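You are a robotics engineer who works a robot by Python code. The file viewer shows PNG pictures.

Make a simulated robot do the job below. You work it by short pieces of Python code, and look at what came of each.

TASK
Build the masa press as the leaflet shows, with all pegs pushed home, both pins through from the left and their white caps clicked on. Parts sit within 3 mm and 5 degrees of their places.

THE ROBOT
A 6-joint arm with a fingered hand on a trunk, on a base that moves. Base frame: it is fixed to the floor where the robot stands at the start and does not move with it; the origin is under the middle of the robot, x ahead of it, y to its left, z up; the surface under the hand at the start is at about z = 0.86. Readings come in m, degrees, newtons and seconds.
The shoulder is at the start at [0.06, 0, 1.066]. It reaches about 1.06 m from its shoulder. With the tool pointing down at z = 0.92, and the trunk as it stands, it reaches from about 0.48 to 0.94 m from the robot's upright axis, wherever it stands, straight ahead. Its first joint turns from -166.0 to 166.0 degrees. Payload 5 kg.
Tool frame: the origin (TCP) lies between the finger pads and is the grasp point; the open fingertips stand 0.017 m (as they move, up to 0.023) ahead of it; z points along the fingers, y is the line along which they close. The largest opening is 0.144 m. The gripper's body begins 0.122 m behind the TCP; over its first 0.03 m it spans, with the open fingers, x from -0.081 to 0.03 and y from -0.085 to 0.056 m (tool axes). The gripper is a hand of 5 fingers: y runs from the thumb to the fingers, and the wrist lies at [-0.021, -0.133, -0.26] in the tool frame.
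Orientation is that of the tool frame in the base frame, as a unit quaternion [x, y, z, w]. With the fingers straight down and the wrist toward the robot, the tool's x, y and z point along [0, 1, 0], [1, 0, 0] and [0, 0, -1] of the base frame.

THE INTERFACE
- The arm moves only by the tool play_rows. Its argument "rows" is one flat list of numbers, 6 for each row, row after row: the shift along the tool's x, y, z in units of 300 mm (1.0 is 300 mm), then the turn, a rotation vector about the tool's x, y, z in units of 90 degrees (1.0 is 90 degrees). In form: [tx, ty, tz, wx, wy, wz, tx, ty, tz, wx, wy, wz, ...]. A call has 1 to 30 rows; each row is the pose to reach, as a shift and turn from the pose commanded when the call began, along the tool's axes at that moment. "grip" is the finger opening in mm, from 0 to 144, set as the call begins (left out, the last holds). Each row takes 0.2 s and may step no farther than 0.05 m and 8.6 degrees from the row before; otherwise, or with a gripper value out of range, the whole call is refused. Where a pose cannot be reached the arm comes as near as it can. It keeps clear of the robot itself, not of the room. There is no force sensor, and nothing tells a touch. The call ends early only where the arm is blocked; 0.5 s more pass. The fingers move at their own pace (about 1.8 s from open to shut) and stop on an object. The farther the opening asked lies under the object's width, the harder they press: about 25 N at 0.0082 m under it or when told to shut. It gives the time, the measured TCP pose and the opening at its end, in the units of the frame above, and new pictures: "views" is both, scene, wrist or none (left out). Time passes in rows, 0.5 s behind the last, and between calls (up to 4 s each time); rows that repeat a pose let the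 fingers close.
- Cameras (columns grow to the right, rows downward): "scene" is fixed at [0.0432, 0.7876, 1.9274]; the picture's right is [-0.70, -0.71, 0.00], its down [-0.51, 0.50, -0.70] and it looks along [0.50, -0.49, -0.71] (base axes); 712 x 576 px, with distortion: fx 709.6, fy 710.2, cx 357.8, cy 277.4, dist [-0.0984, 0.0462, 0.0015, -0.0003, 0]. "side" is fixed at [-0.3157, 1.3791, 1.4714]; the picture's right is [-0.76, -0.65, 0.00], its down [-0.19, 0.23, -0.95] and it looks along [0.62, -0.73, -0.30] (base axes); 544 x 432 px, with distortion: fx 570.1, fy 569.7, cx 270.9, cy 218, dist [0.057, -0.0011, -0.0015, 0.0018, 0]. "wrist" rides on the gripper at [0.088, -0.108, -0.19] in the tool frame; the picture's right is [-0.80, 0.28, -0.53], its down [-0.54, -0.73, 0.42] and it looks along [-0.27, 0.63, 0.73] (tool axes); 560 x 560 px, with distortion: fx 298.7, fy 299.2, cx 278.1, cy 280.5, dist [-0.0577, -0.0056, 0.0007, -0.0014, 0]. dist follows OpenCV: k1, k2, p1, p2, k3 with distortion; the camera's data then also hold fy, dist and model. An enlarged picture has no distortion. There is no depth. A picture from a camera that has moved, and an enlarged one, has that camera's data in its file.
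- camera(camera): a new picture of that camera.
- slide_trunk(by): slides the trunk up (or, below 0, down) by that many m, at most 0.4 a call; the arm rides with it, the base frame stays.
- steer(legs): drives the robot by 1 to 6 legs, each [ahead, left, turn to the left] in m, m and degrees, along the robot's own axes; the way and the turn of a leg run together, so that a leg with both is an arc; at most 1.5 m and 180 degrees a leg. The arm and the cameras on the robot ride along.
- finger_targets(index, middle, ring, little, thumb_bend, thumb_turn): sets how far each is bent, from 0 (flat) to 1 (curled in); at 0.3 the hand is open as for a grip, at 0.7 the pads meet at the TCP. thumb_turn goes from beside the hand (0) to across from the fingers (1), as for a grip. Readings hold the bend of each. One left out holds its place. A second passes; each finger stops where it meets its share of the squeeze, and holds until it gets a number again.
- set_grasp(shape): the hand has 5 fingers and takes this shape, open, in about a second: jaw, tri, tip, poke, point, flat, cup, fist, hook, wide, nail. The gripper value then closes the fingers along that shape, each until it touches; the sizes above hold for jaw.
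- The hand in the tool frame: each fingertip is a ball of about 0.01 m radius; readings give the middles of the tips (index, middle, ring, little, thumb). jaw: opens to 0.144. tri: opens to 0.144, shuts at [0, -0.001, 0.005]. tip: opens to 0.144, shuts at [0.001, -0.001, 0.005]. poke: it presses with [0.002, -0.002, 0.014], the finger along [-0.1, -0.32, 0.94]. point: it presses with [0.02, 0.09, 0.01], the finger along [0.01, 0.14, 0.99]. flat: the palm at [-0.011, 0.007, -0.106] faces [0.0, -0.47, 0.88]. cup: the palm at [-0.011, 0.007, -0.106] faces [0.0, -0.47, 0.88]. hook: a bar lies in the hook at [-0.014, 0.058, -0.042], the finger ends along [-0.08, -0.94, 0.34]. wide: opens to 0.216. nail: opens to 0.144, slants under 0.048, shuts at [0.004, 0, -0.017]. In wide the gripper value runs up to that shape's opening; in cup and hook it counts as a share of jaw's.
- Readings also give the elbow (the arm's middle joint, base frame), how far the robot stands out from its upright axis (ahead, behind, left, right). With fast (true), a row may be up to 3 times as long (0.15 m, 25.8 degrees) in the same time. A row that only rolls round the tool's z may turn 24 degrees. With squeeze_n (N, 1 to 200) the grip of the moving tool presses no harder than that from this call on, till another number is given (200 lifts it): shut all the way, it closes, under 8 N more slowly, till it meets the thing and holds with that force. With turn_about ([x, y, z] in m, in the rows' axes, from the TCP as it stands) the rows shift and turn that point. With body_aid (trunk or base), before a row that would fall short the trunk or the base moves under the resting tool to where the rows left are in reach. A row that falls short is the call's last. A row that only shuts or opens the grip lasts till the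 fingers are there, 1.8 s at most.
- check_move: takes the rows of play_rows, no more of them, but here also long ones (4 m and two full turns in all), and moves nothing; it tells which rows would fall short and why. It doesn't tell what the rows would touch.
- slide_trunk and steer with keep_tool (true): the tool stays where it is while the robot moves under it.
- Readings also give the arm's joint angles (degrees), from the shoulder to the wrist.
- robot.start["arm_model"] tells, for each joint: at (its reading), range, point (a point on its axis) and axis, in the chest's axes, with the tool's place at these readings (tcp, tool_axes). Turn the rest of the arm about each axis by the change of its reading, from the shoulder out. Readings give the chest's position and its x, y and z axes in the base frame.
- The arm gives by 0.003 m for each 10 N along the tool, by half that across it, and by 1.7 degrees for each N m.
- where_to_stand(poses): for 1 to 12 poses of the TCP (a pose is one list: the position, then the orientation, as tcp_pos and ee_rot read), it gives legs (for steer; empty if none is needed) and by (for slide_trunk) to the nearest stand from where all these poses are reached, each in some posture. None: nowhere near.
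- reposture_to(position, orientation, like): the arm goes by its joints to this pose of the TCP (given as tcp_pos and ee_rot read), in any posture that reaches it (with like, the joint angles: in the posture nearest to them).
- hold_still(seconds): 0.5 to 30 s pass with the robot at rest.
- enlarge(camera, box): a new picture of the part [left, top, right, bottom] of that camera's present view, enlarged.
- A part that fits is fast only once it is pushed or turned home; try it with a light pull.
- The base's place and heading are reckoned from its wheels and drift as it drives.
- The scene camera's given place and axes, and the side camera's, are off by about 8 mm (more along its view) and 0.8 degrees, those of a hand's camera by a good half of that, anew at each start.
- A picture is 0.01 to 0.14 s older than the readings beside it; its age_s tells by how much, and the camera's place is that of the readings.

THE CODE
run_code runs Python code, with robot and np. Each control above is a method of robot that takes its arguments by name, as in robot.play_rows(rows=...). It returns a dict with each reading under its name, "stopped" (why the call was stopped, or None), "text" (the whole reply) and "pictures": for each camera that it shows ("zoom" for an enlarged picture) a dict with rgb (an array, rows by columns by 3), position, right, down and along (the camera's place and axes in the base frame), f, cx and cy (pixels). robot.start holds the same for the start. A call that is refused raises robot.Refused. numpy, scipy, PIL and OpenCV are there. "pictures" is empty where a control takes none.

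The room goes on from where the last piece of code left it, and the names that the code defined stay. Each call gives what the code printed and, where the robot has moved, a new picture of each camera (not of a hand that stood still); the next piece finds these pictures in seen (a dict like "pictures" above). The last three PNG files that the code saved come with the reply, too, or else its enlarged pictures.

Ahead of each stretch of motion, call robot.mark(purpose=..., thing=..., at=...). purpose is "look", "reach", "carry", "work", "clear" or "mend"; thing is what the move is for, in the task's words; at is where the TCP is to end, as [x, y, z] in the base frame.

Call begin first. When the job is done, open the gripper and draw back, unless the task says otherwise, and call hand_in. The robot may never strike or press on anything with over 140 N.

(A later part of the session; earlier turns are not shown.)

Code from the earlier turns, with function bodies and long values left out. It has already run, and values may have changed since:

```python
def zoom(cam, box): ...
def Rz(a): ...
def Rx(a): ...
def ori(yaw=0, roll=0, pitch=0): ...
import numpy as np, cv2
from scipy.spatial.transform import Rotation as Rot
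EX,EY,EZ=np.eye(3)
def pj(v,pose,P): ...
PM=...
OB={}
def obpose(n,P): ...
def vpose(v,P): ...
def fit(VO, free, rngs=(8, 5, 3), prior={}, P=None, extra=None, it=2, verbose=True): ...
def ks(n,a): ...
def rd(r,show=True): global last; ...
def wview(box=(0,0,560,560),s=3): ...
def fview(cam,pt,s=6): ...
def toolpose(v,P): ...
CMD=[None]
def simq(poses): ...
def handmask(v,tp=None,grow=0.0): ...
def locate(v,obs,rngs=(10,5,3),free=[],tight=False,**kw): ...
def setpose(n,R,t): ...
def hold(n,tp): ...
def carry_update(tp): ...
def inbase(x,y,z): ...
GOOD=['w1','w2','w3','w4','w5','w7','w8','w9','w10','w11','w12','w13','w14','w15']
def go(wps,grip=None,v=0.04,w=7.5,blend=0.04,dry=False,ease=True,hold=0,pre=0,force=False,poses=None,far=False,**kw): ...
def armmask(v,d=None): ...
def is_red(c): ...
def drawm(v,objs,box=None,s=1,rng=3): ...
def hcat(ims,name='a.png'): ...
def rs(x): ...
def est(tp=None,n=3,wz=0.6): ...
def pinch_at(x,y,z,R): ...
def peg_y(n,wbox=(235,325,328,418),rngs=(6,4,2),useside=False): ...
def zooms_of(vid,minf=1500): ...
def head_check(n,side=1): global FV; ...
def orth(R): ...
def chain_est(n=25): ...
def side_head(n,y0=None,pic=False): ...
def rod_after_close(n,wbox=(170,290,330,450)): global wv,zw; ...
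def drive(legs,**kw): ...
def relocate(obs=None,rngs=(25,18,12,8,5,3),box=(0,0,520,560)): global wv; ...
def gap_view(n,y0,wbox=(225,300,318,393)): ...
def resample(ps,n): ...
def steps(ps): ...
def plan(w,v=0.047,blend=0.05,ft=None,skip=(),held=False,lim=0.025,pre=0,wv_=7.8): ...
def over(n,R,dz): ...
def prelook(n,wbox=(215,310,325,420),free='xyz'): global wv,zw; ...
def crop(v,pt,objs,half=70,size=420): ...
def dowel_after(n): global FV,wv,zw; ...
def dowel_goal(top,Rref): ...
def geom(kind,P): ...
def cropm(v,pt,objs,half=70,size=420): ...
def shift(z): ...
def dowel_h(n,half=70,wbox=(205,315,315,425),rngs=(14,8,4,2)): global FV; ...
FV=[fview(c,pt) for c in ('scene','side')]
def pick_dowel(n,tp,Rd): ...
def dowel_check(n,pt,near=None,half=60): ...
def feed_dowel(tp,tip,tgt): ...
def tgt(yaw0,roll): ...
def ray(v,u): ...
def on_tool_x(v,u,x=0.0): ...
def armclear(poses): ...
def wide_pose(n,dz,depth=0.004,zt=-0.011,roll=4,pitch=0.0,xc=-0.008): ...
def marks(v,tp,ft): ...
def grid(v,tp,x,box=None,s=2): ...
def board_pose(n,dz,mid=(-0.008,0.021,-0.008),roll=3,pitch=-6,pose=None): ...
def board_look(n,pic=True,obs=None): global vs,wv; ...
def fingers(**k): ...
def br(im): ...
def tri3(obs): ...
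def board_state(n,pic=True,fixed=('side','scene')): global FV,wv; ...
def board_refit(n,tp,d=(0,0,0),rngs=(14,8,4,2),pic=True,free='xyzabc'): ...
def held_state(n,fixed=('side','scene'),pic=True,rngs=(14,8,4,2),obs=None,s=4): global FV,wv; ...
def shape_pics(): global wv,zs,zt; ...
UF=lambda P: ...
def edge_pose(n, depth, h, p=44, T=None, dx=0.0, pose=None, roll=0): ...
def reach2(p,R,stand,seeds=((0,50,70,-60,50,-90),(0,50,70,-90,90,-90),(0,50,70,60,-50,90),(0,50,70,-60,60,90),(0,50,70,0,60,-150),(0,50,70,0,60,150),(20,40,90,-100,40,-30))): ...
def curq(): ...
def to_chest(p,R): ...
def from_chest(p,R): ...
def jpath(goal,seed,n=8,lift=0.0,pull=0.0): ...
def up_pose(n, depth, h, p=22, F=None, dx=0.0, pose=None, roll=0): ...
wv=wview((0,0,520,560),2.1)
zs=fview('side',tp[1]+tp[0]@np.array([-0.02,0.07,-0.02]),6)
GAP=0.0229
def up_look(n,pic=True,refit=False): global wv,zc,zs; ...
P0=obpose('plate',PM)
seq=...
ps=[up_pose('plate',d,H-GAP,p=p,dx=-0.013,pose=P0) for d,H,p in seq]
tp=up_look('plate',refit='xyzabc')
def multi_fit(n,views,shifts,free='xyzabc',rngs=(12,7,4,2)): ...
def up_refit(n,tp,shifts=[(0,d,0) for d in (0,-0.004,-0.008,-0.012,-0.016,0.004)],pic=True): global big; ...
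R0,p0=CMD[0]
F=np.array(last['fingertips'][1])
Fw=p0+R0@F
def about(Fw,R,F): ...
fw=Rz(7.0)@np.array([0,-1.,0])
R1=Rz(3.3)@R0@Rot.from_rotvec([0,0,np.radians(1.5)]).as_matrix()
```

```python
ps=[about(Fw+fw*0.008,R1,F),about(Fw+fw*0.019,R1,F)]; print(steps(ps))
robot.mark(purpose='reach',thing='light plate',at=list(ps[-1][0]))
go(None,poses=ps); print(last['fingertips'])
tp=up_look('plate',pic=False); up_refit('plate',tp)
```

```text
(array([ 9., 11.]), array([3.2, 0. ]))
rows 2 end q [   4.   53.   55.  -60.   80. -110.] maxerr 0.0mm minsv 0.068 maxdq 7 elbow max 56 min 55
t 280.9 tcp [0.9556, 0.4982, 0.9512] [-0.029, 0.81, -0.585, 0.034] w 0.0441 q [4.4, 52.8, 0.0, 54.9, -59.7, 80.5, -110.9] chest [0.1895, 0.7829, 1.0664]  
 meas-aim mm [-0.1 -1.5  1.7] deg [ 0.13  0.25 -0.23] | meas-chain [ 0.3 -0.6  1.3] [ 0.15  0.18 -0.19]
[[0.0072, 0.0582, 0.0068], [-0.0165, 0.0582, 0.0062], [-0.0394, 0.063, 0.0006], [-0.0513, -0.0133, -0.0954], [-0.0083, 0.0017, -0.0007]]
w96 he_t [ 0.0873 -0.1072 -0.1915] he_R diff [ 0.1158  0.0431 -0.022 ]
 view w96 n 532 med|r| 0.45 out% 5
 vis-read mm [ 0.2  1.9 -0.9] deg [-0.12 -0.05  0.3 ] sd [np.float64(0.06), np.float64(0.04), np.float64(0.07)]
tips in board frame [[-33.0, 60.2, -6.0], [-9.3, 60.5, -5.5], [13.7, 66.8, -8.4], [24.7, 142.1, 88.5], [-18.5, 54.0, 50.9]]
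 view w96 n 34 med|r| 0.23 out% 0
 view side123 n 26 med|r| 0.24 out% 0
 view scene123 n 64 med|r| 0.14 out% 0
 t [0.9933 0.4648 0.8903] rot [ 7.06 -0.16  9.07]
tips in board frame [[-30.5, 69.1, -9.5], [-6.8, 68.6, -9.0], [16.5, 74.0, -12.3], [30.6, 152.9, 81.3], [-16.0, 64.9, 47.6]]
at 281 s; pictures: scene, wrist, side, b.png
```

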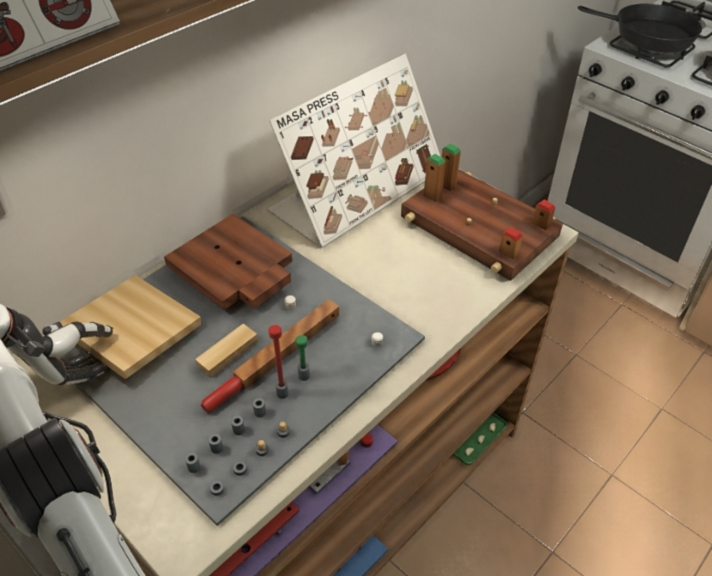

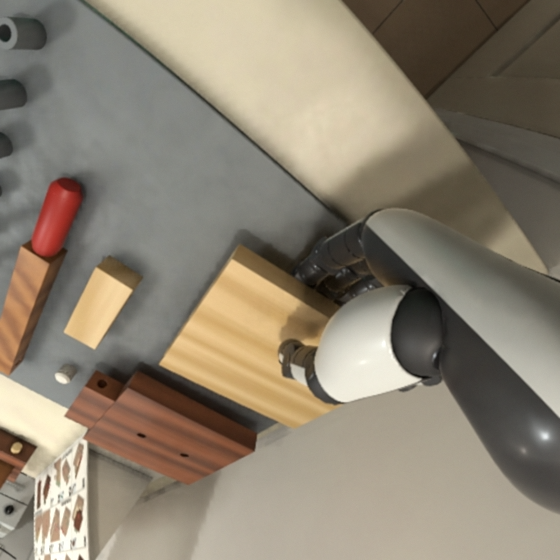

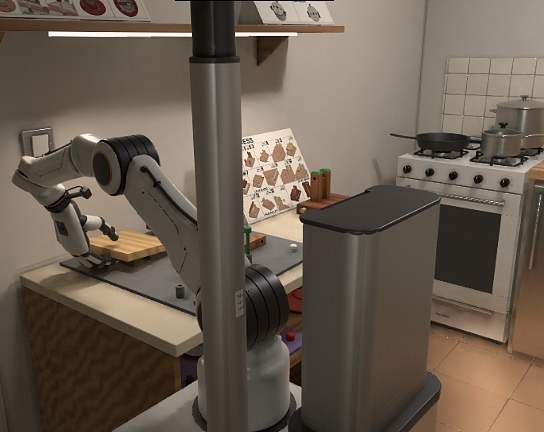

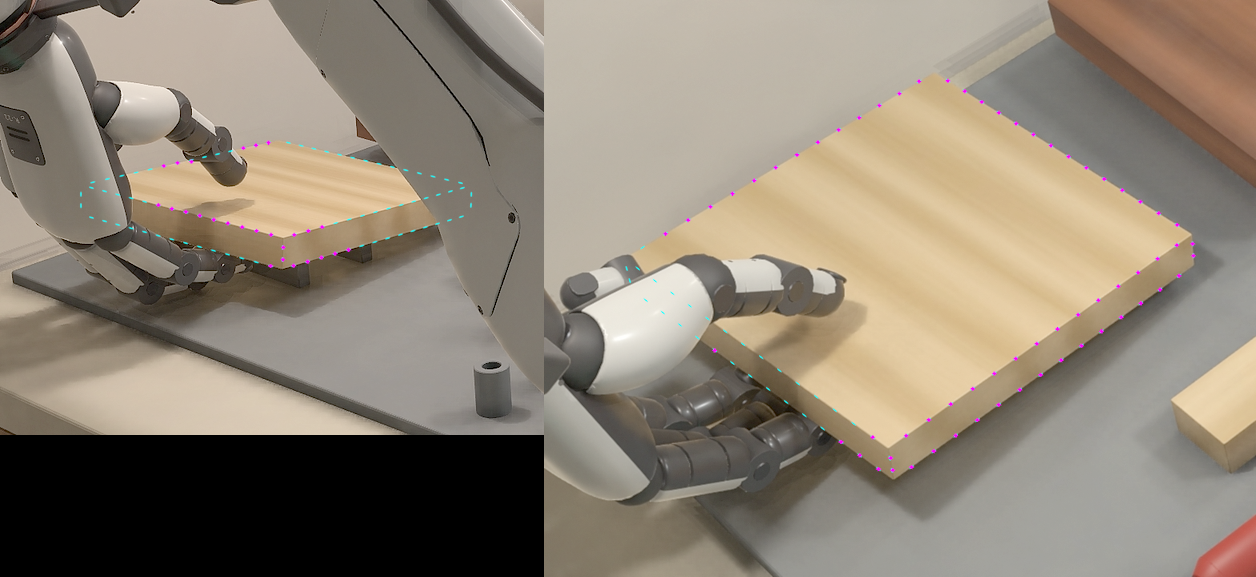

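```python
zr=zoom('side',(88,240,148,285)); zr['cam']='side'
im=br(zr['rgb']).copy()
zm=PM['tz']+PM['mh']
for y in np.arange(0.42,0.54,0.01):
    for x in (0.89,0.90,0.91):
        u=pj(zr,vpose(zr,PM),np.array([[x,y,zm]]))[0][0]; cv2.circle(im,(int(u[0]),int(u[1])),2 if (x==0.90 and abs(y-0.5)<1e-6) else 1,(255,0,0) if abs(y-0.5)<1e-6 else (0,255,0),-1)
hcat([cv2.resize(im,None,fx=2,fy=2,interpolation=cv2.INTER_CUBIC)],'a.png'); print(np.array(last['fingertips'])@tp[0].T+tp[1])
```

```text
[[0.9523 0.5289 0.889 ]
 [0.9758 0.5321 0.8897]
 [0.9978 0.5414 0.8874]
 [1.0001 0.6094 0.99  ]
 [0.9676 0.52   0.9453]]
at 281 s; pictures: a.png
```

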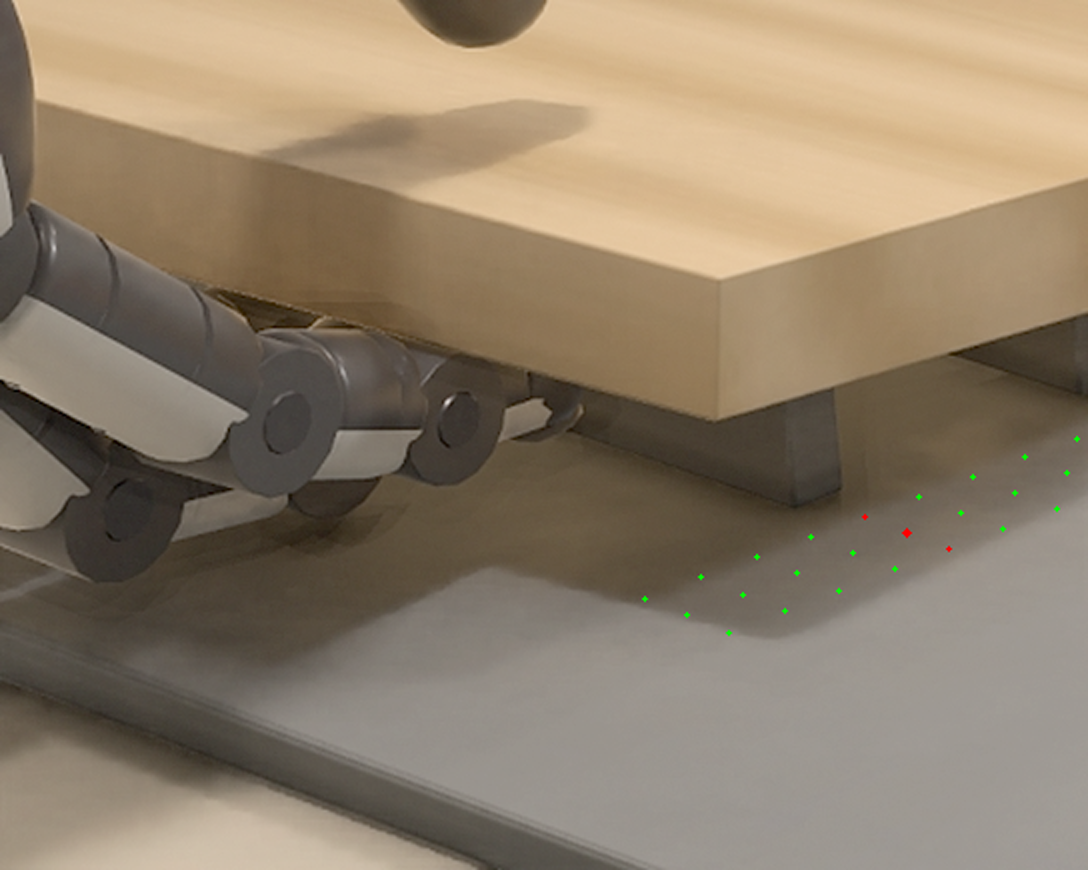

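```python
R0,p0=CMD[0]; F=np.array([-0.0166,0.0602,0.0056]); Fw=p0+R0@F
fw=Rz(9.0)@np.array([0,-1.,0]); R1=Rz(2.3)@R0
ps=[about(Fw+fw*0.008+[0.001,0,0.0008],R1,F)]; print(steps(ps))
go(None,poses=ps); print(last['fingertips'])
tp=up_look('plate',pic=False); up_refit('plate',tp,shifts=[(0,d,0) for d in (0,-0.004,-0.008)])
```

```text
(array([9.]), array([2.3]))
rows 1 end q [   5.   52.   57.  -59.   77. -111.] maxerr 0.0mm minsv 0.070 maxdq 3 elbow max 57 min 57
t 281.6 tcp [0.9573, 0.4911, 0.9513] [-0.044, 0.809, -0.585, 0.044] w 0.0477 q [5.2, 52.0, 0.0, 56.2, -58.9, 78.1, -112.0] chest [0.1895, 0.7828, 1.0663]  
 meas-aim mm [-1.2 -0.   1. ] deg [ 0.03  0.32 -0.46] | meas-chain [-0.7  0.8  0.5] [ 0.04  0.24 -0.4 ]
[[0.0112, 0.0627, 0.0049], [-0.0151, 0.0612, 0.0052], [-0.0394, 0.063, 0.0006], [-0.0513, -0.0133, -0.0954], [-0.0083, 0.0017, -0.0007]]
w97 he_t [ 0.0872 -0.1087 -0.1883] he_R diff [-0.0416  0.1218  0.092 ]
 view w97 n 492 med|r| 0.44 out% 5
 vis-read mm [ 1.  -0.3 -0.5] deg [-0.02 -0.06  0.22] sd [np.float64(0.06), np.float64(0.04), np.float64(0.07)]
tips in board frame [[-33.8, 62.2, -12.0], [-7.5, 61.3, -10.3], [16.9, 65.9, -10.9], [28.8, 145.2, 82.6], [-14.9, 55.7, 49.1]]
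 view w97 n 31 med|r| 0.26 out% 0
 view side124 n 25 med|r| 0.23 out% 0
 view scene124 n 61 med|r| 0.17 out% 0
 t [0.9934 0.4614 0.8899] rot [ 6.72 -0.21 10.13]
tips in board frame [[-32.1, 66.3, -11.6], [-5.8, 64.9, -9.9], [18.6, 69.0, -10.5], [32.0, 147.5, 83.5], [-13.4, 59.1, 49.5]]
at 282 s; pictures: scene, wrist, side, b.png
```

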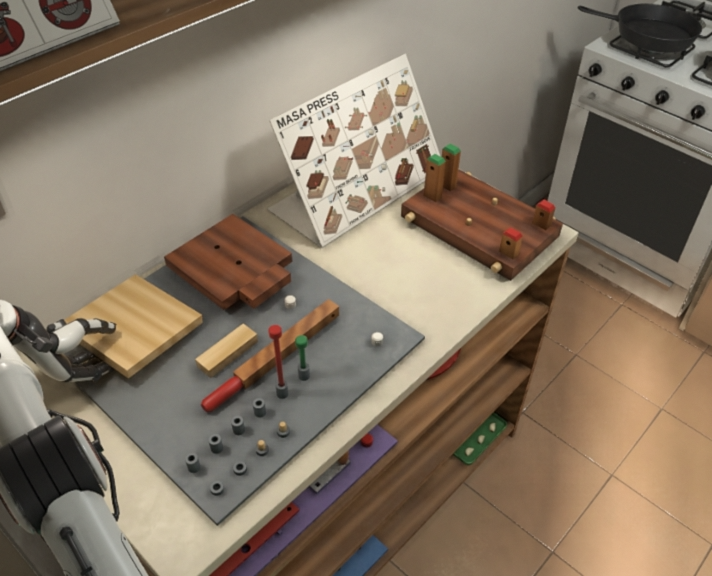

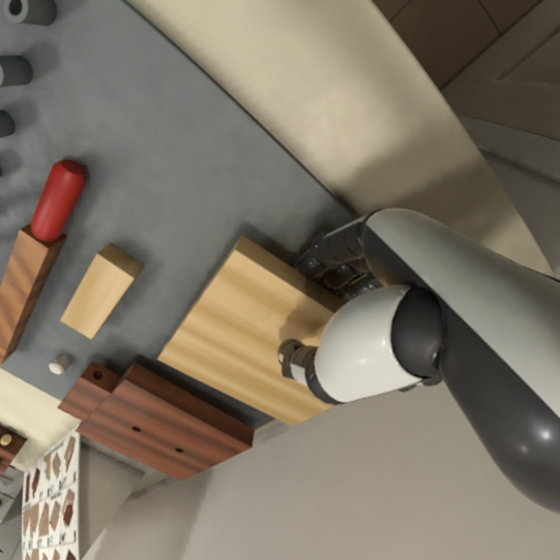

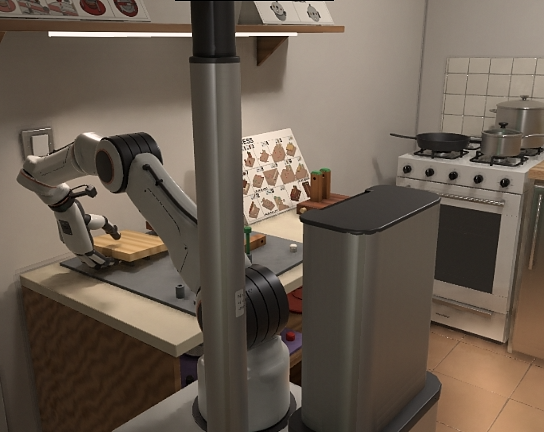

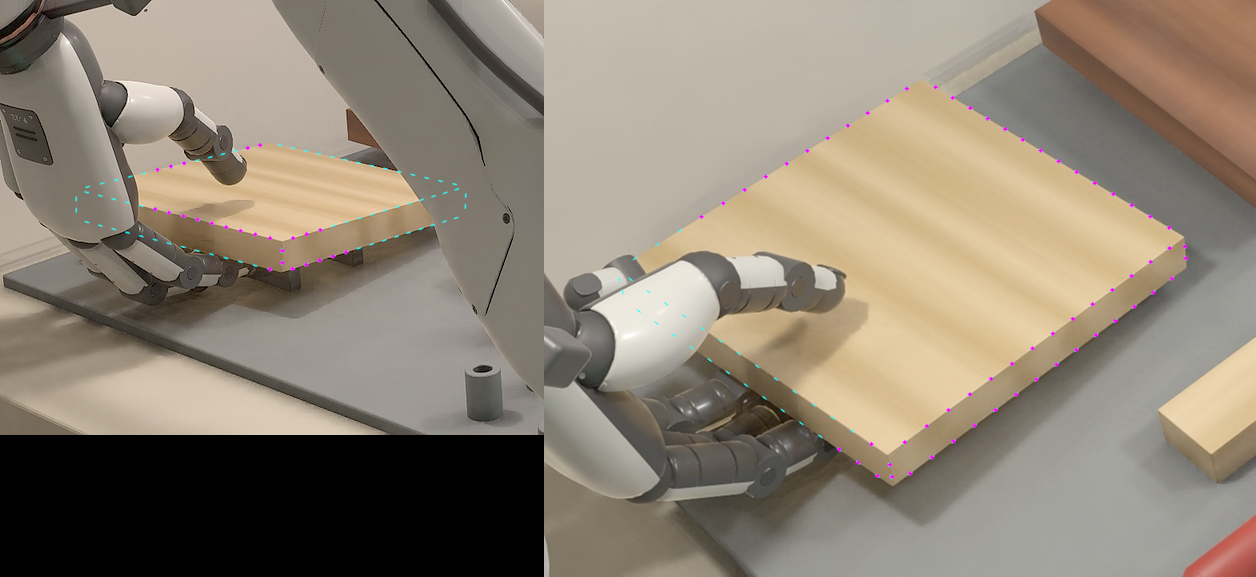

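```python
fingers(thumb_bend=0.94)
tp=up_look('plate',pic=False); up_refit('plate',tp,shifts=[(0,d,e) for d in (0,0.005) for e in (0,0.006,0.012)])
```

```text
t 282.9 tcp [0.9577, 0.4911, 0.9527] [-0.049, 0.806, -0.588, 0.042] w 0.031 q [5.1, 51.9, 0.0, 56.5, -59.6, 78.2, -112.2] chest [0.1893, 0.7829, 1.0664]  
[[0.0101, 0.069, 0.0048], [-0.0153, 0.0623, 0.006], [-0.0409, 0.0613, 0.0007], [-0.0489, -0.0122, -0.0948], [0.0135, 0.03, -0.021]] [0.38, 0.41, 0.42, 1.0, 0.98, 0.78] 0.031
w98 he_t [ 0.0889 -0.1074 -0.1888] he_R diff [ 0.02   -0.0074  0.0422]
 view w98 n 494 med|r| 0.43 out% 2
 vis-read mm [-0.1 -0.1 -1.2] deg [-0.07 -0.13  0.33] sd [np.float64(0.07), np.float64(0.04), np.float64(0.07)]
tips in board frame [[-32.2, 67.4, -17.0], [-6.9, 64.4, -10.7], [18.8, 68.7, -8.6], [28.6, 148.3, 81.7], [-35.2, 85.4, 26.2]]
 view w98 n 25 med|r| 1.02 out% 12
 view side125 n 16 med|r| 0.88 out% 0
 view scene125 n 47 med|r| 0.22 out% 2
 t [0.9924 0.467  0.8904] rot [ 4.88 -4.27 12.34]
tips in board frame [[-30.5, 63.6, -12.4], [-5.0, 59.2, -7.9], [21.0, 62.4, -7.4], [40.1, 137.9, 85.0], [-29.9, 79.9, 31.5]]
at 283 s; pictures: scene, wrist, side, b.png
```

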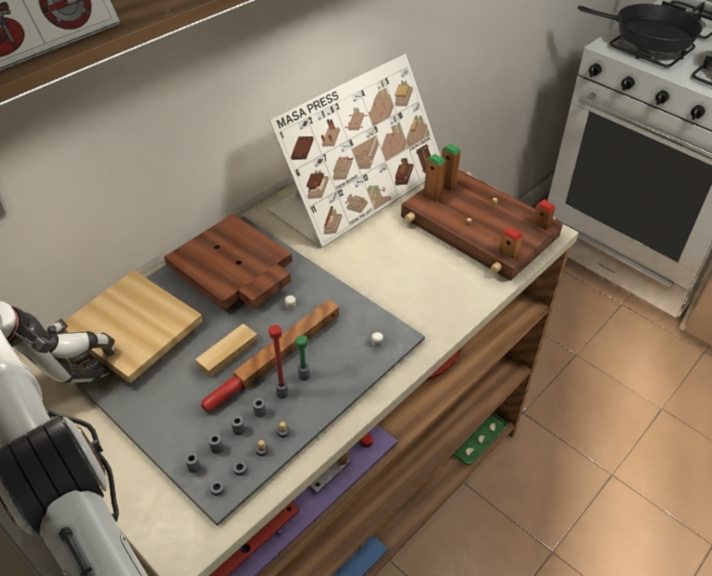

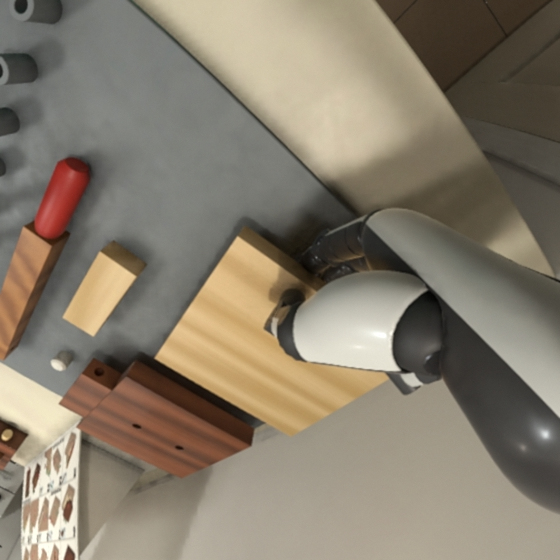

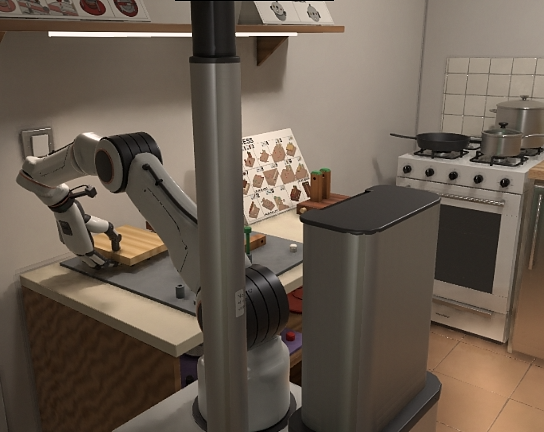

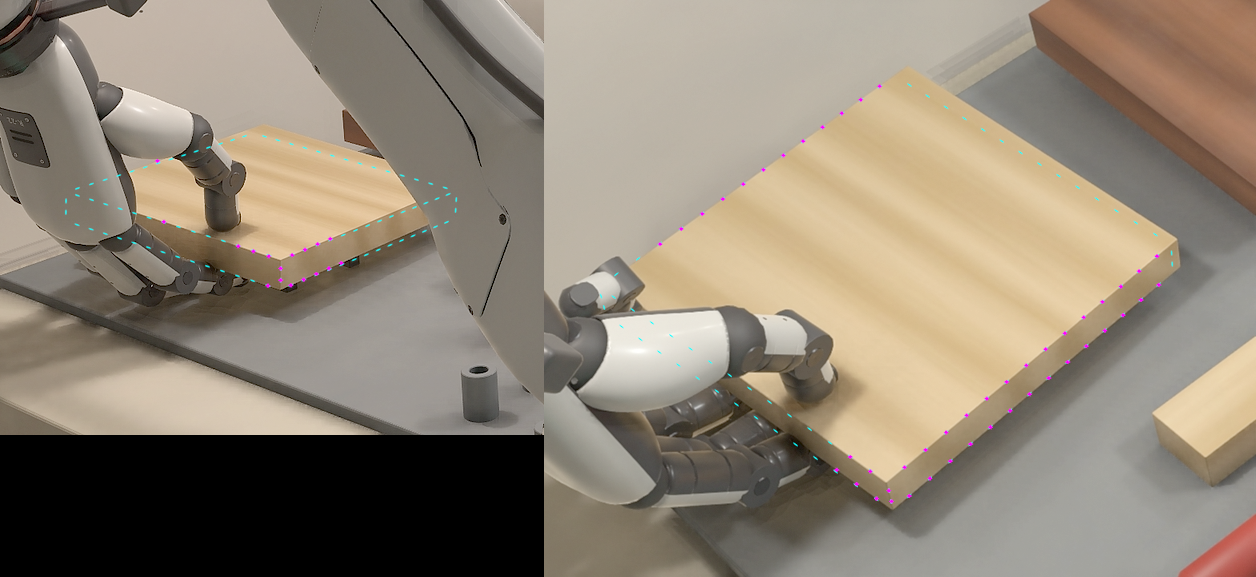

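```python
def multi_fit2(n,views,starts,free='xyzabc',rngs=(12,7,4,2),quiet=False):
    R0_,t0_=obpose(n,PM); best=None
    import io,contextlib,re
    for d,rv in starts:
        setpose(n,Rot.from_rotvec(np.radians(rv)).as_matrix()@R0_,t0_+np.array(d)); buf=io.StringIO()
        with contextlib.redirect_stdout(buf): fit([(v,[n]) for v in views],ks(n,free),rngs=rngs)
        sc=sum(int(a)*(1-int(c)/100)/(1+float(b)) for a,b,c in re.findall(r' n (\d+) med\|r\| ([\d.]+) out% (\d+)',buf.getvalue()))
        if best is None or sc>best[0]: best=(sc,obpose(n,PM),buf.getvalue())
    setpose(n,*best[1]); print(best[2],'t',best[1][1],'rot',np.degrees(Rot.from_matrix(best[1][0]).as_rotvec()).round(2),'z',best[1][0][:,2])
def tips_in(n,tp): R,t=obpose(n,PM); print('tips in board frame',((np.array(last['fingertips'])@tp[0].T+tp[1]-t)@R*1000).round(1).tolist())
wv=wview((0,0,520,560),2.1); tp=locate(wv,[k for k in OB if k not in('table','plate')])
big=fview('scene',obpose('plate',PM)[1],4); sd_=fview('side',obpose('plate',PM)[1],4)
for v in (big,sd_): v.update(rd=last); handmask(v,tp,grow=0.002); armmask(v)
multi_fit2('plate',[wv,sd_,big],[((0,0,e),(a,b,0)) for e in (0,0.005) for a in (0,-3) for b in (0,-3)]); tips_in('plate',tp)
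hcat([br(marks(dict(v,rgb=drawm(v,['plate'])),tp,last['fingertips'])[0]) for v in (sd_,big)],'b.png')
```

```text
w99 he_t [ 0.0889 -0.1074 -0.1888] he_R diff [ 0.02   -0.0074  0.0422]
 view w99 n 485 med|r| 0.42 out% 2
 vis-read mm [-0.1 -0.1 -1.2] deg [-0.07 -0.13  0.33] sd [np.float64(0.07), np.float64(0.04), np.float64(0.07)]
 view w99 n 42 med|r| 0.22 out% 0
 view side125 n 21 med|r| 0.21 out% 0
 view scene125 n 63 med|r| 0.11 out% 0
 t [0.9903 0.4631 0.8934] rot [ 2.22 -4.21 10.53] z [-0.0694 -0.0452  0.9966]
tips in board frame [[-29.8, 66.5, -12.9], [-4.2, 62.7, -8.4], [21.7, 66.7, -7.7], [38.1, 138.2, 88.3], [-29.9, 80.8, 31.7]]
at 283 s; pictures: b.png
```

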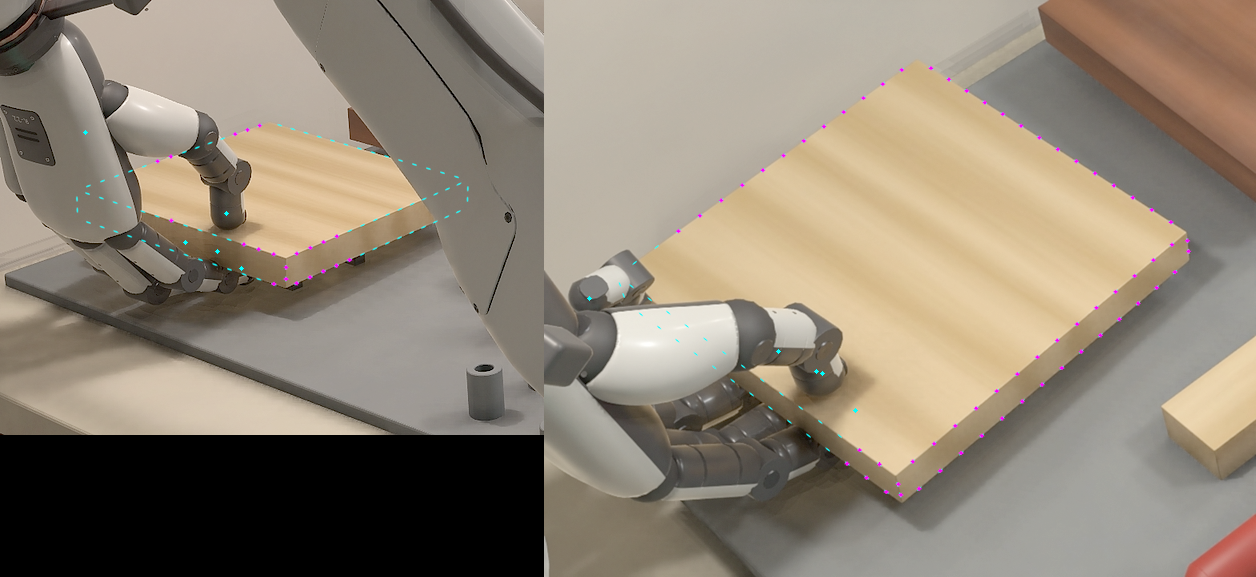

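```python
fingers(index=0.385,middle=0.375,ring=0.365)
def up_state(n,starts=[((0,0,0),(0,0,0))],pic=True,carry=False,cams_=('side','scene'),obs=None):
    global wv,FV
    wv=wview((0,0,520,560),2.1)
    if carry: carry_update(toolpose(wv,PM))
    tp=locate(wv,obs or [k for k in OB if k not in('table',n)]); GOOD.append(wv['id'])
    if carry: carry_update(tp)
    FV=[fview(c,obpose(n,PM)[1],4) for c in cams_]
    for v in FV: v.update(rd=last); handmask(v,tp,grow=0.002); armmask(v)
    multi_fit2(n,[wv]+FV,starts); tips_in(n,tp); hold(n,tp)
    if pic: hcat([br(drawm(v,[n])) for v in FV],'b.png')
    return tp
tp=up_state('plate',[((0,0,e),(a,b,0)) for e in (0,-0.005) for a in (0,-2) for b in (0,4)])
```

```text
t 284.2 tcp [0.9585, 0.4907, 0.954] [-0.048, 0.807, -0.587, 0.044] w 0.0357 q [5.1, 52.0, 0.0, 56.0, -59.4, 78.5, -112.5] chest [0.189, 0.7829, 1.0663]  
[[0.0089, 0.0762, 0.0027], [-0.0163, 0.0677, 0.0063], [-0.0402, 0.0707, 0.0008], [-0.0519, -0.0144, -0.0962], [0.0128, 0.034, -0.0231]] [0.34, 0.38, 0.37, 1.0, 1.0, 0.77] 0.0357
w100 he_t [ 0.088  -0.1078 -0.1886] he_R diff [-0.0378  0.0911  0.016 ]
 view w100 n 485 med|r| 0.42 out% 2
 vis-read mm [ 0.2  0.3 -0.1] deg [-0.1  -0.09  0.18] sd [np.float64(0.07), np.float64(0.04), np.float64(0.07)]
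 view w100 n 43 med|r| 0.27 out% 0
 view side126 n 23 med|r| 0.28 out% 0
 view scene126 n 61 med|r| 0.17 out% 0
 t [0.9909 0.4638 0.8887] rot [ 2.72 -0.1   9.21] z [ 0.0021 -0.0475  0.9989]
tips in board frame [[-28.4, 69.2, -15.2], [-3.4, 63.3, -7.7], [20.6, 69.1, -8.9], [31.8, 140.5, 98.6], [-32.7, 83.2, 32.2]]
held plate t [-0.0204  0.0438  0.0654] axes [[-1.0, 0.013, -0.006], [0.01, 0.26, -0.966], [-0.011, -0.965, -0.26]]
at 284 s; pictures: scene, wrist, side, b.png
```

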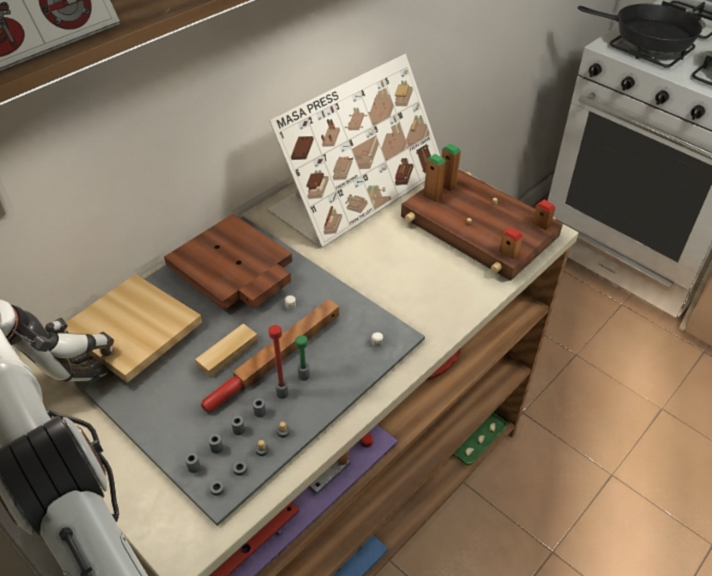

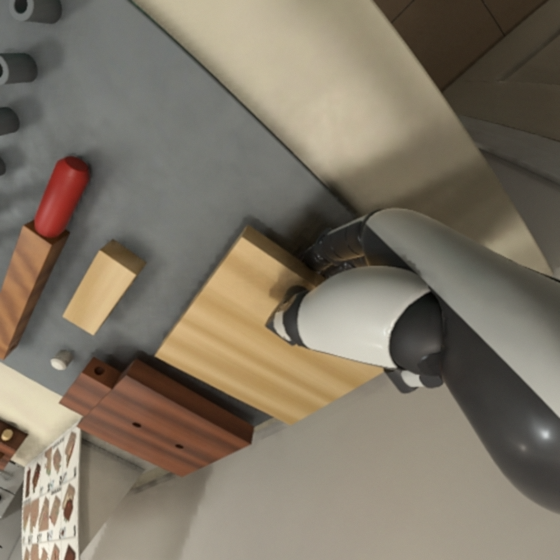

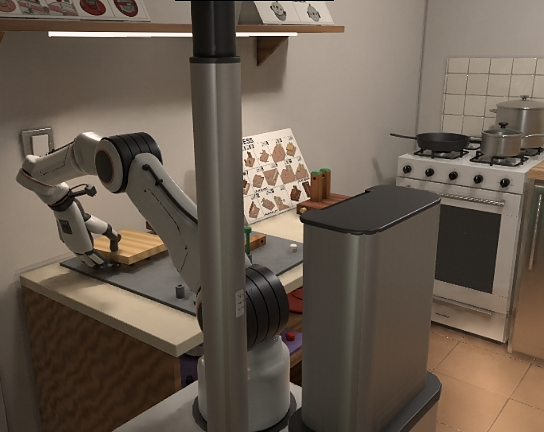

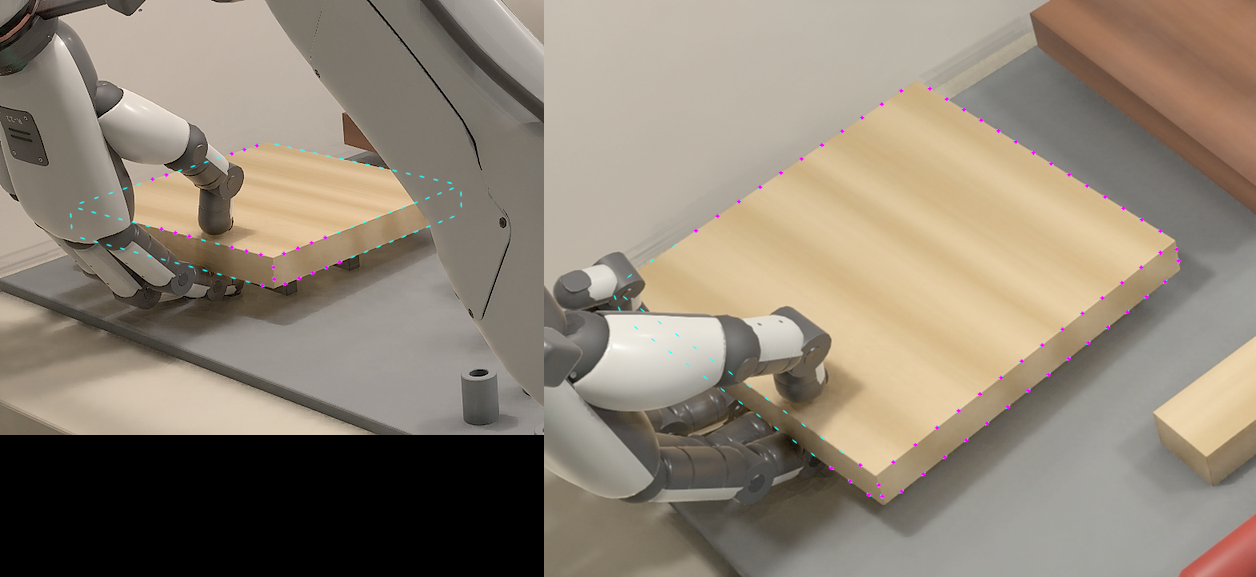

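```python
R0,p0=CMD[0]; F=np.array([-0.016,0.068,0.006]); Fw=p0+R0@F
ax=Rz(9.0)@EX
def tilt(deg,ax=ax): return Rot.from_rotvec(np.radians(deg)*ax).as_matrix()
ps=[about(Fw+[0,0,dz],tilt(-a)@R0,F) for dz,a in ((0.006,2),(0.012,6),(0.017,10),(0.022,14),(0.025,16))]; print(steps(ps),simq(ps))
print('pitch',[round(np.degrees(np.arcsin(-R[2,2])),1) for p,R in ps])
robot.mark(purpose='carry',thing='light plate',at=list(inbase(0,0.1,0.12)))
go(None,poses=ps); print(last['fingertips'],last['bend'])
Rp_,tpl=obpose('plate',PM); setpose('plate',Rp_,tpl+[0,0,0.018])
tp=up_state('plate',[((0,0,e),(a,b,0)) for e,a in ((0,0),(-0.005,4),(-0.01,8),(0.005,-4)) for b in (0,-5)])
```

```text
(array([7., 8., 7., 7., 4.]), array([2., 4., 4., 4., 2.])) ('rows 5 end q [ -0.  51.  63. -79.  79. -97.] maxerr 0.0mm minsv 0.071 maxdq 5 elbow max 63 min 58', np.float64(0.003450370281594836))
pitch [np.float64(16.1), np.float64(12.1), np.float64(8.1), np.float64(4.1), np.float64(2.1)]
rows 5 end q [ -0.  51.  63. -79.  79. -97.] maxerr 0.0mm minsv 0.071 maxdq 5 elbow max 63 min 58
t 285.9 tcp [0.9547, 0.5071, 0.9772] [-0.04, 0.72, -0.69, 0.057] w 0.034 q [-0.2, 50.9, 0.0, 63.8, -78.2, 79.0, -96.6] chest [0.1897, 0.7829, 1.0663]  
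 meas-aim mm [-1.1 -2.7  0.2] deg [ 0.23  0.01 -0.08] | meas-chain [-0.5 -1.8 -0.3] [ 0.27 -0.11  0.03]
[[0.0072, 0.0757, 0.0029], [-0.0158, 0.0713, 0.0057], [-0.0402, 0.0667, 0.0006], [-0.0508, -0.0129, -0.0951], [0.0129, 0.0371, -0.0255]] [0.34, 0.36, 0.38, 1.0, 1.0, 0.75]
w101 he_t [ 0.0867 -0.1072 -0.1906] he_R diff [-0.0188  0.2503  0.0984]
 view w101 n 837 med|r| 0.4 out% 3
 vis-read mm [ 0.7  2.  -0.9] deg [-0.07 -0.02  0.04] sd [np.float64(0.06), np.float64(0.05), np.float64(0.07)]
 view w101 n 6 med|r| 1.22 out% 17
 view side127 n 8 med|r| 1.31 out% 0
 view scene127 n 38 med|r| 0.19 out% 8
 t [0.9918 0.4616 0.9061] rot [ 5.92 -5.89  6.05] z [-0.0968 -0.1082  0.9894]
tips in board frame [[-32.2, 67.3, -12.7], [-8.8, 65.8, -10.2], [15.6, 72.3, -7.9], [27.8, 172.7, 65.4], [-36.1, 97.5, 24.7]]
held plate t [-0.0206  0.0642  0.0723] axes [[-0.995, -0.083, 0.051], [-0.047, -0.056, -0.997], [0.086, -0.995, 0.052]]
at 286 s; pictures: scene, wrist, side, b.png
```

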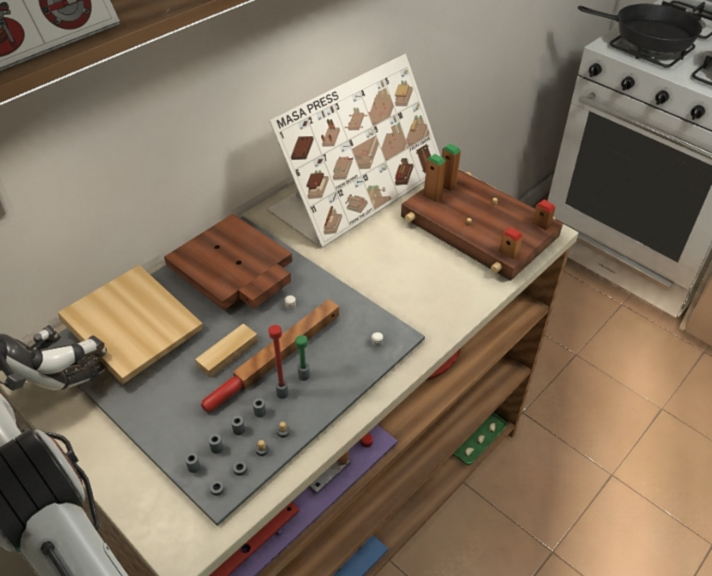

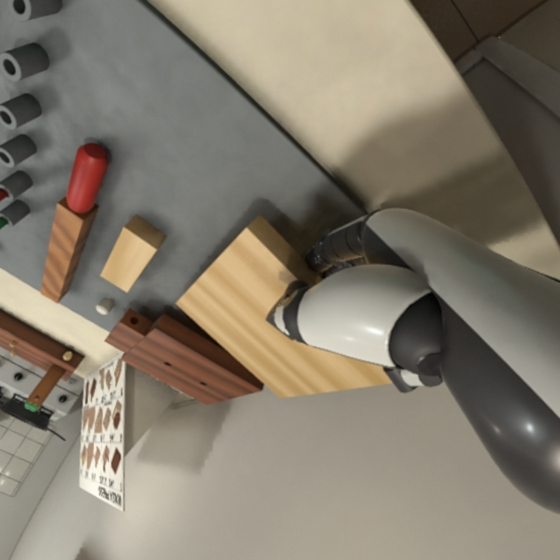

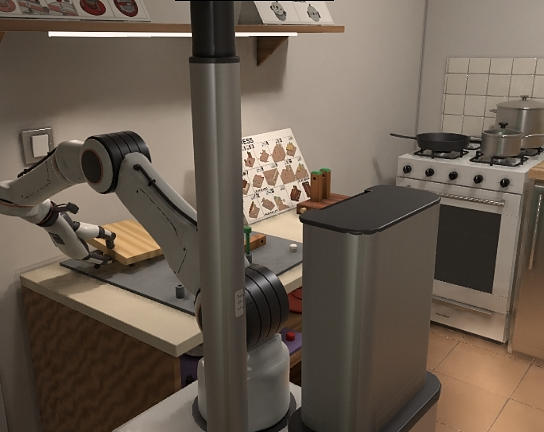

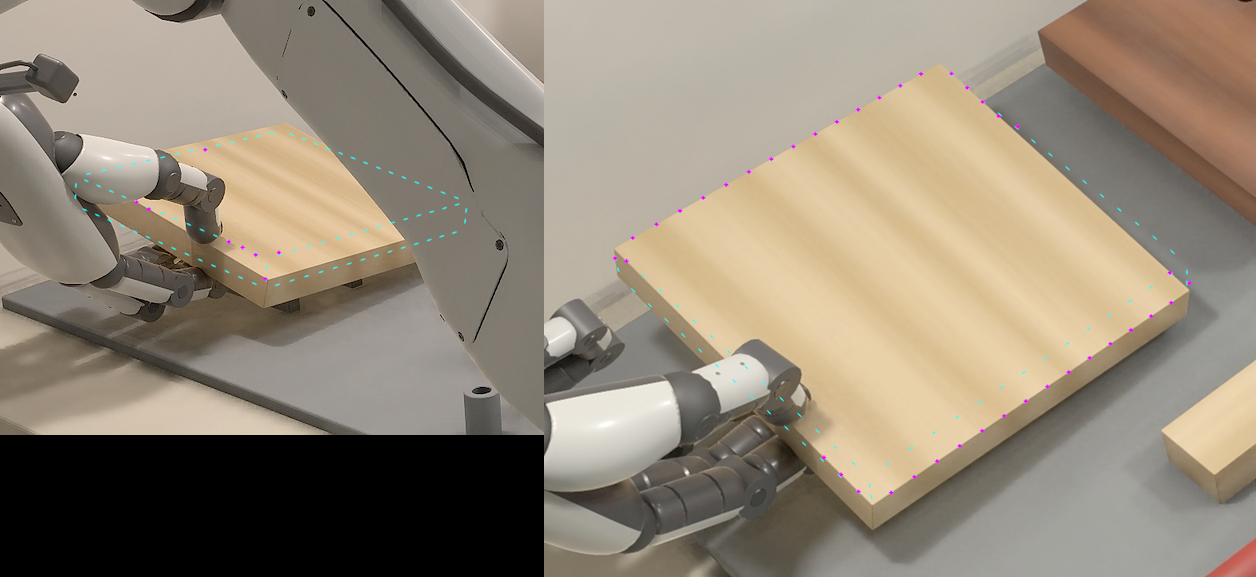

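```python
multi_fit2('plate',[wv]+FV,[((0,0,e),(a,b,c)) for e in (-0.003,) for a in (-2,2) for b in (-4,-8) for c in (0,3)]); tips_in('plate',tp)
R0,p0=CMD[0]; Fw=p0+R0@F
ps=[about(Fw+[0,0,-dz],tilt(a)@R0,F) for dz,a in ((0.004,3),(0.008,7),(0.010,10))]
robot.mark(purpose='mend',thing='light plate',at=list(ps[-1][0]))
go(None,poses=ps,squeeze_n=12)
fingers(thumb_bend=0.76)
setpose('plate',Rz(9)@Rx(9),np.array([0.991,0.463,0.891]))
tp=up_state('plate',[((0,d,0),(a,0,c)) for d in (0,-0.006) for a in (-2,2) for c in (0,-3)])
```

```text
view w101 n 38 med|r| 0.21 out% 0
 view side127 n 17 med|r| 0.26 out% 0
 view scene127 n 68 med|r| 0.08 out% 0
 t [0.9873 0.4649 0.9044] rot [  6.09 -12.19   5.59] z [-0.2052 -0.1155  0.9719]
tips in board frame [[-29.1, 63.6, -7.8], [-5.6, 62.2, -7.8], [18.9, 68.7, -8.3], [38.9, 169.0, 63.6], [-29.0, 93.7, 29.9]]
rows 3 end q [   3.   51.   60.  -66.   77. -106.] maxerr 0.0mm minsv 0.074 maxdq 5 elbow max 63 min 60
t 287.0 tcp [0.9557, 0.497, 0.969] [-0.044, 0.774, -0.63, 0.049] w 0.0366 q [2.8, 50.8, 0.0, 59.6, -66.8, 78.2, -106.0] chest [0.1894, 0.783, 1.0664]  
 meas-aim mm [-1.8 -1.1  2.5] deg [-0.52  0.24 -0.21] | meas-chain [-1.2 -0.2  1.9] [-0.45  0.1  -0.12]
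t 288.3 tcp [0.9575, 0.4979, 0.9674] [-0.043, 0.778, -0.625, 0.051] w 0.0582 q [3.0, 50.6, 0.0, 59.7, -66.0, 77.6, -106.0] chest [0.1895, 0.783, 1.0664]  
[[0.0082, 0.0811, 0.0017], [-0.0161, 0.074, 0.0052], [-0.0405, 0.0719, 0.0013], [-0.0508, -0.0129, -0.0951], [0.0227, 0.0091, -0.0054]] [0.33, 0.34, 0.35, 1.0, 0.91, 0.72] 0.0582
w102 he_t [ 0.0871 -0.1054 -0.1889] he_R diff [0.1498 0.1676 0.0934]
 view w102 n 644 med|r| 0.39 out% 3
 vis-read mm [ 0.3  1.  -1.2] deg [-0.24 -0.04  0.15] sd [np.float64(0.07), np.float64(0.05), np.float64(0.07)]
 view w102 n 53 med|r| 0.34 out% 0
 view side129 n 26 med|r| 0.44 out% 0
 view scene129 n 62 med|r| 0.23 out% 0
 t [0.9873 0.4613 0.8902] rot [ 8.05 -0.05  6.89] z [ 0.0075 -0.1398  0.9901]
tips in board frame [[-25.8, 71.5, -17.6], [-1.4, 68.3, -10.5], [22.8, 72.9, -7.8], [29.0, 163.2, 83.8], [-41.2, 72.9, 54.6]]
held plate t [-0.0154  0.0586  0.0726] axes [[-0.999, 0.009, 0.034], [-0.034, 0.072, -0.997], [-0.012, -0.997, -0.072]]
at 288 s; pictures: scene, wrist, side, b.png
```

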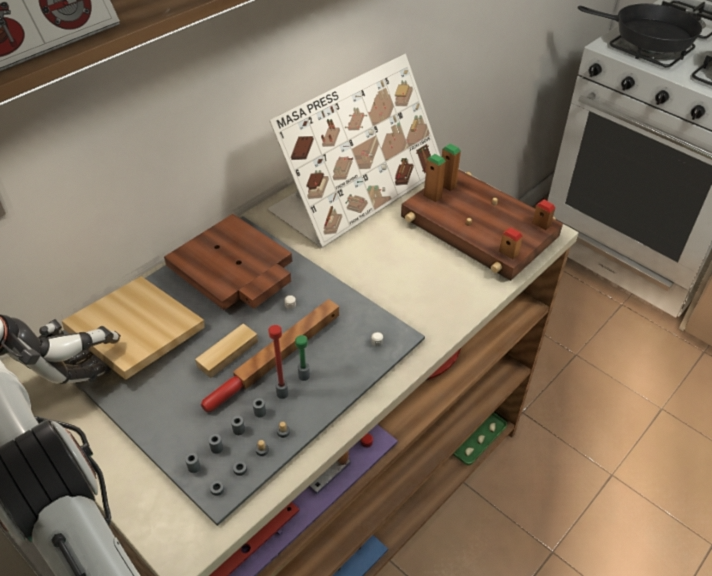

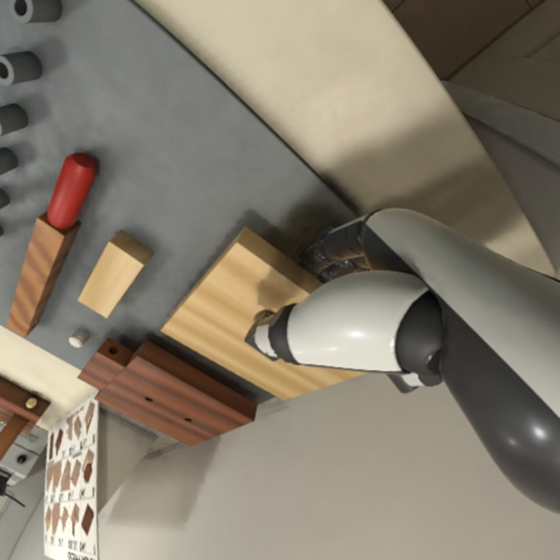

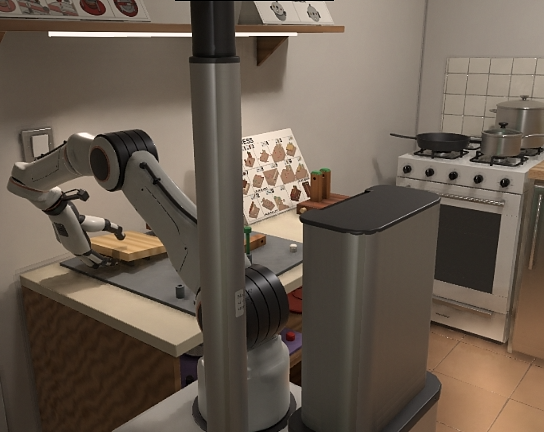

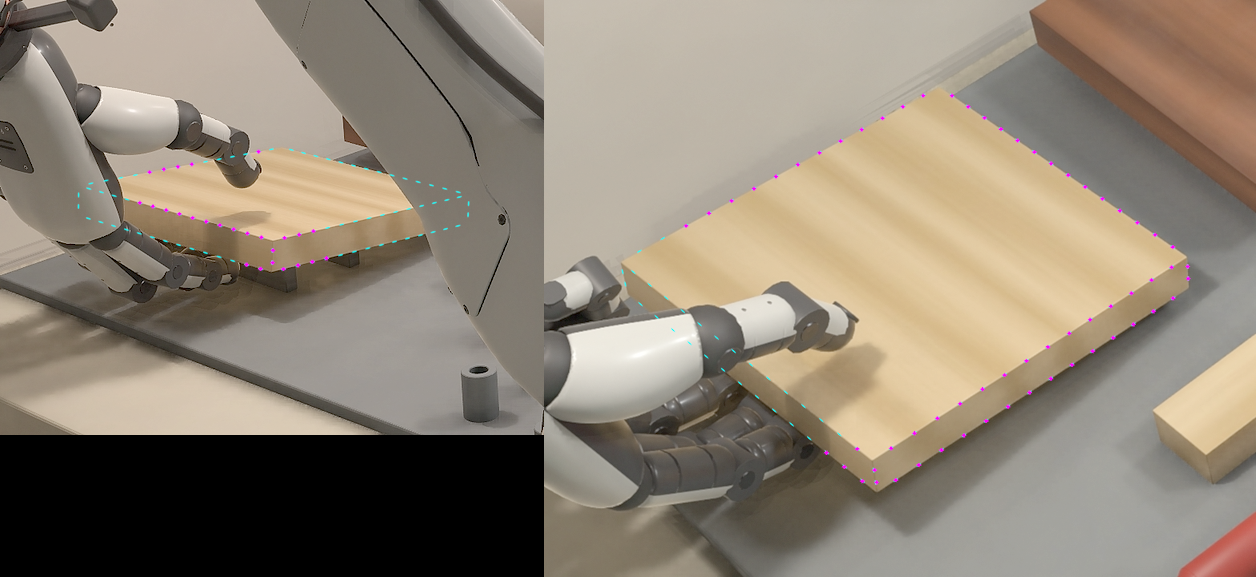

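```python
fingers(index=0.40,middle=0.375,ring=0.37,thumb_bend=0.76,thumb_turn=1.0)
CMD[0]=est(tp); R0,p0=CMD[0]
F=np.array([-0.016,0.0686,0.0056]); Fw=p0+R0@F; print(Fw,np.degrees(np.arctan2(-R0[1,0],-R0[0,0])))
R1=Rz(4.5)@ori(90,0,-(90-9.0)); zt_=PM['tz']+PM['mh']+0.0225
A=np.array([Fw[0]-0.006,Fw[1]+0.0005,zt_+0.003]); B=np.array([Fw[0]-0.012,Fw[1]-0.002,zt_]); C=np.array([Fw[0]-0.012,0.5208,zt_])
ps=[about(A,Rot.from_matrix([R0,R1]).mean().as_matrix(),F),about(B,R1,F),about(C,R1,F)]; print(steps(ps))
robot.mark(purpose='mend',thing='light plate',at=list(ps[-1][0]))
go(None,poses=ps,squeeze_n=200); print(last['fingertips'],last['bend'])
tp=up_state('plate',[((0,d,0),(a,0,c)) for d in (0,-0.006) for a in (-2,0) for c in (0,3)])
print(np.array(last['fingertips'])@tp[0].T+tp[1])
```

```text
t 289.6 tcp [0.9574, 0.4977, 0.9673] [-0.042, 0.777, -0.626, 0.051] w 0.042 q [3.0, 50.6, 0.0, 59.7, -66.0, 77.5, -105.9] chest [0.1895, 0.7829, 1.0663]  
[[0.0077, 0.062, 0.0056], [-0.0156, 0.0692, 0.0048], [-0.0389, 0.0704, 0.0], [-0.0509, -0.0143, -0.0958], [0.0038, 0.0052, -0.0017]] [0.41, 0.37, 0.37, 1.0, 0.78, 1.0] 0.042
 est-vis mm [-0.3 -0.7  0.9] deg [-0.06  0.11 -0.  ]
[0.9772 0.5274 0.8954] 8.682504603344087
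(array([8., 6., 5.]), array([2.7, 2.7, 0. ]))
rows 3 end q [   2.   54.   57.  -71.   83. -104.] maxerr 0.0mm minsv 0.071 maxdq 3 elbow max 59 min 57
t 290.7 tcp [0.9454, 0.4966, 0.9607] [-0.021, 0.761, -0.648, 0.021] w 0.0397 q [2.2, 53.4, 0.0, 57.5, -70.7, 82.8, -103.6] chest [0.1894, 0.783, 1.0664]  
 meas-aim mm [-0.6 -0.1  0.8] deg [ 0.21 -0.25 -0.09] | meas-chain [0.  0.7 0.8] [ 0.18 -0.24  0.02]
[[0.0072, 0.0589, 0.0072], [-0.0154, 0.0681, 0.0061], [-0.0392, 0.0697, -0.0006], [-0.0508, -0.0122, -0.0949], [0.0031, 0.0051, -0.002]] [0.42, 0.38, 0.37, 1.0, 0.77, 1.0]
w103 he_t [ 0.0861 -0.1075 -0.1906] he_R diff [-0.0139  0.2294 -0.0129]
 view w103 n 823 med|r| 0.43 out% 3
 vis-read mm [ 0.8  0.8 -1.2] deg [-0.06  0.    0.11] sd [np.float64(0.06), np.float64(0.05), np.float64(0.06)]
 view w103 n 19 med|r| 0.07 out% 0
 view side131 n 20 med|r| 0.18 out% 0
 view scene131 n 66 med|r| 0.12 out% 0
 t [0.9867 0.4528 0.8901] rot [13.26 -0.37  9.43] z [ 0.0125 -0.2289  0.9734]
tips in board frame [[-32.9, 69.9, -9.1], [-10.3, 68.4, -18.4], [14.0, 72.9, -20.5], [34.2, 171.5, 54.4], [-27.6, 82.5, 43.9]]
held plate t [-0.0315  0.0546  0.0745] axes [[-0.996, -0.007, -0.085], [0.086, -0.071, -0.994], [0.001, -0.997, 0.072]]
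[[0.9428 0.5167 0.8964]
 [0.9652 0.521  0.8876]
 [0.9884 0.5298 0.8872]
 [0.9932 0.6105 0.9831]
 [0.9466 0.5176 0.951 ]]
at 291 s; pictures: scene, wrist, side, b.png
```

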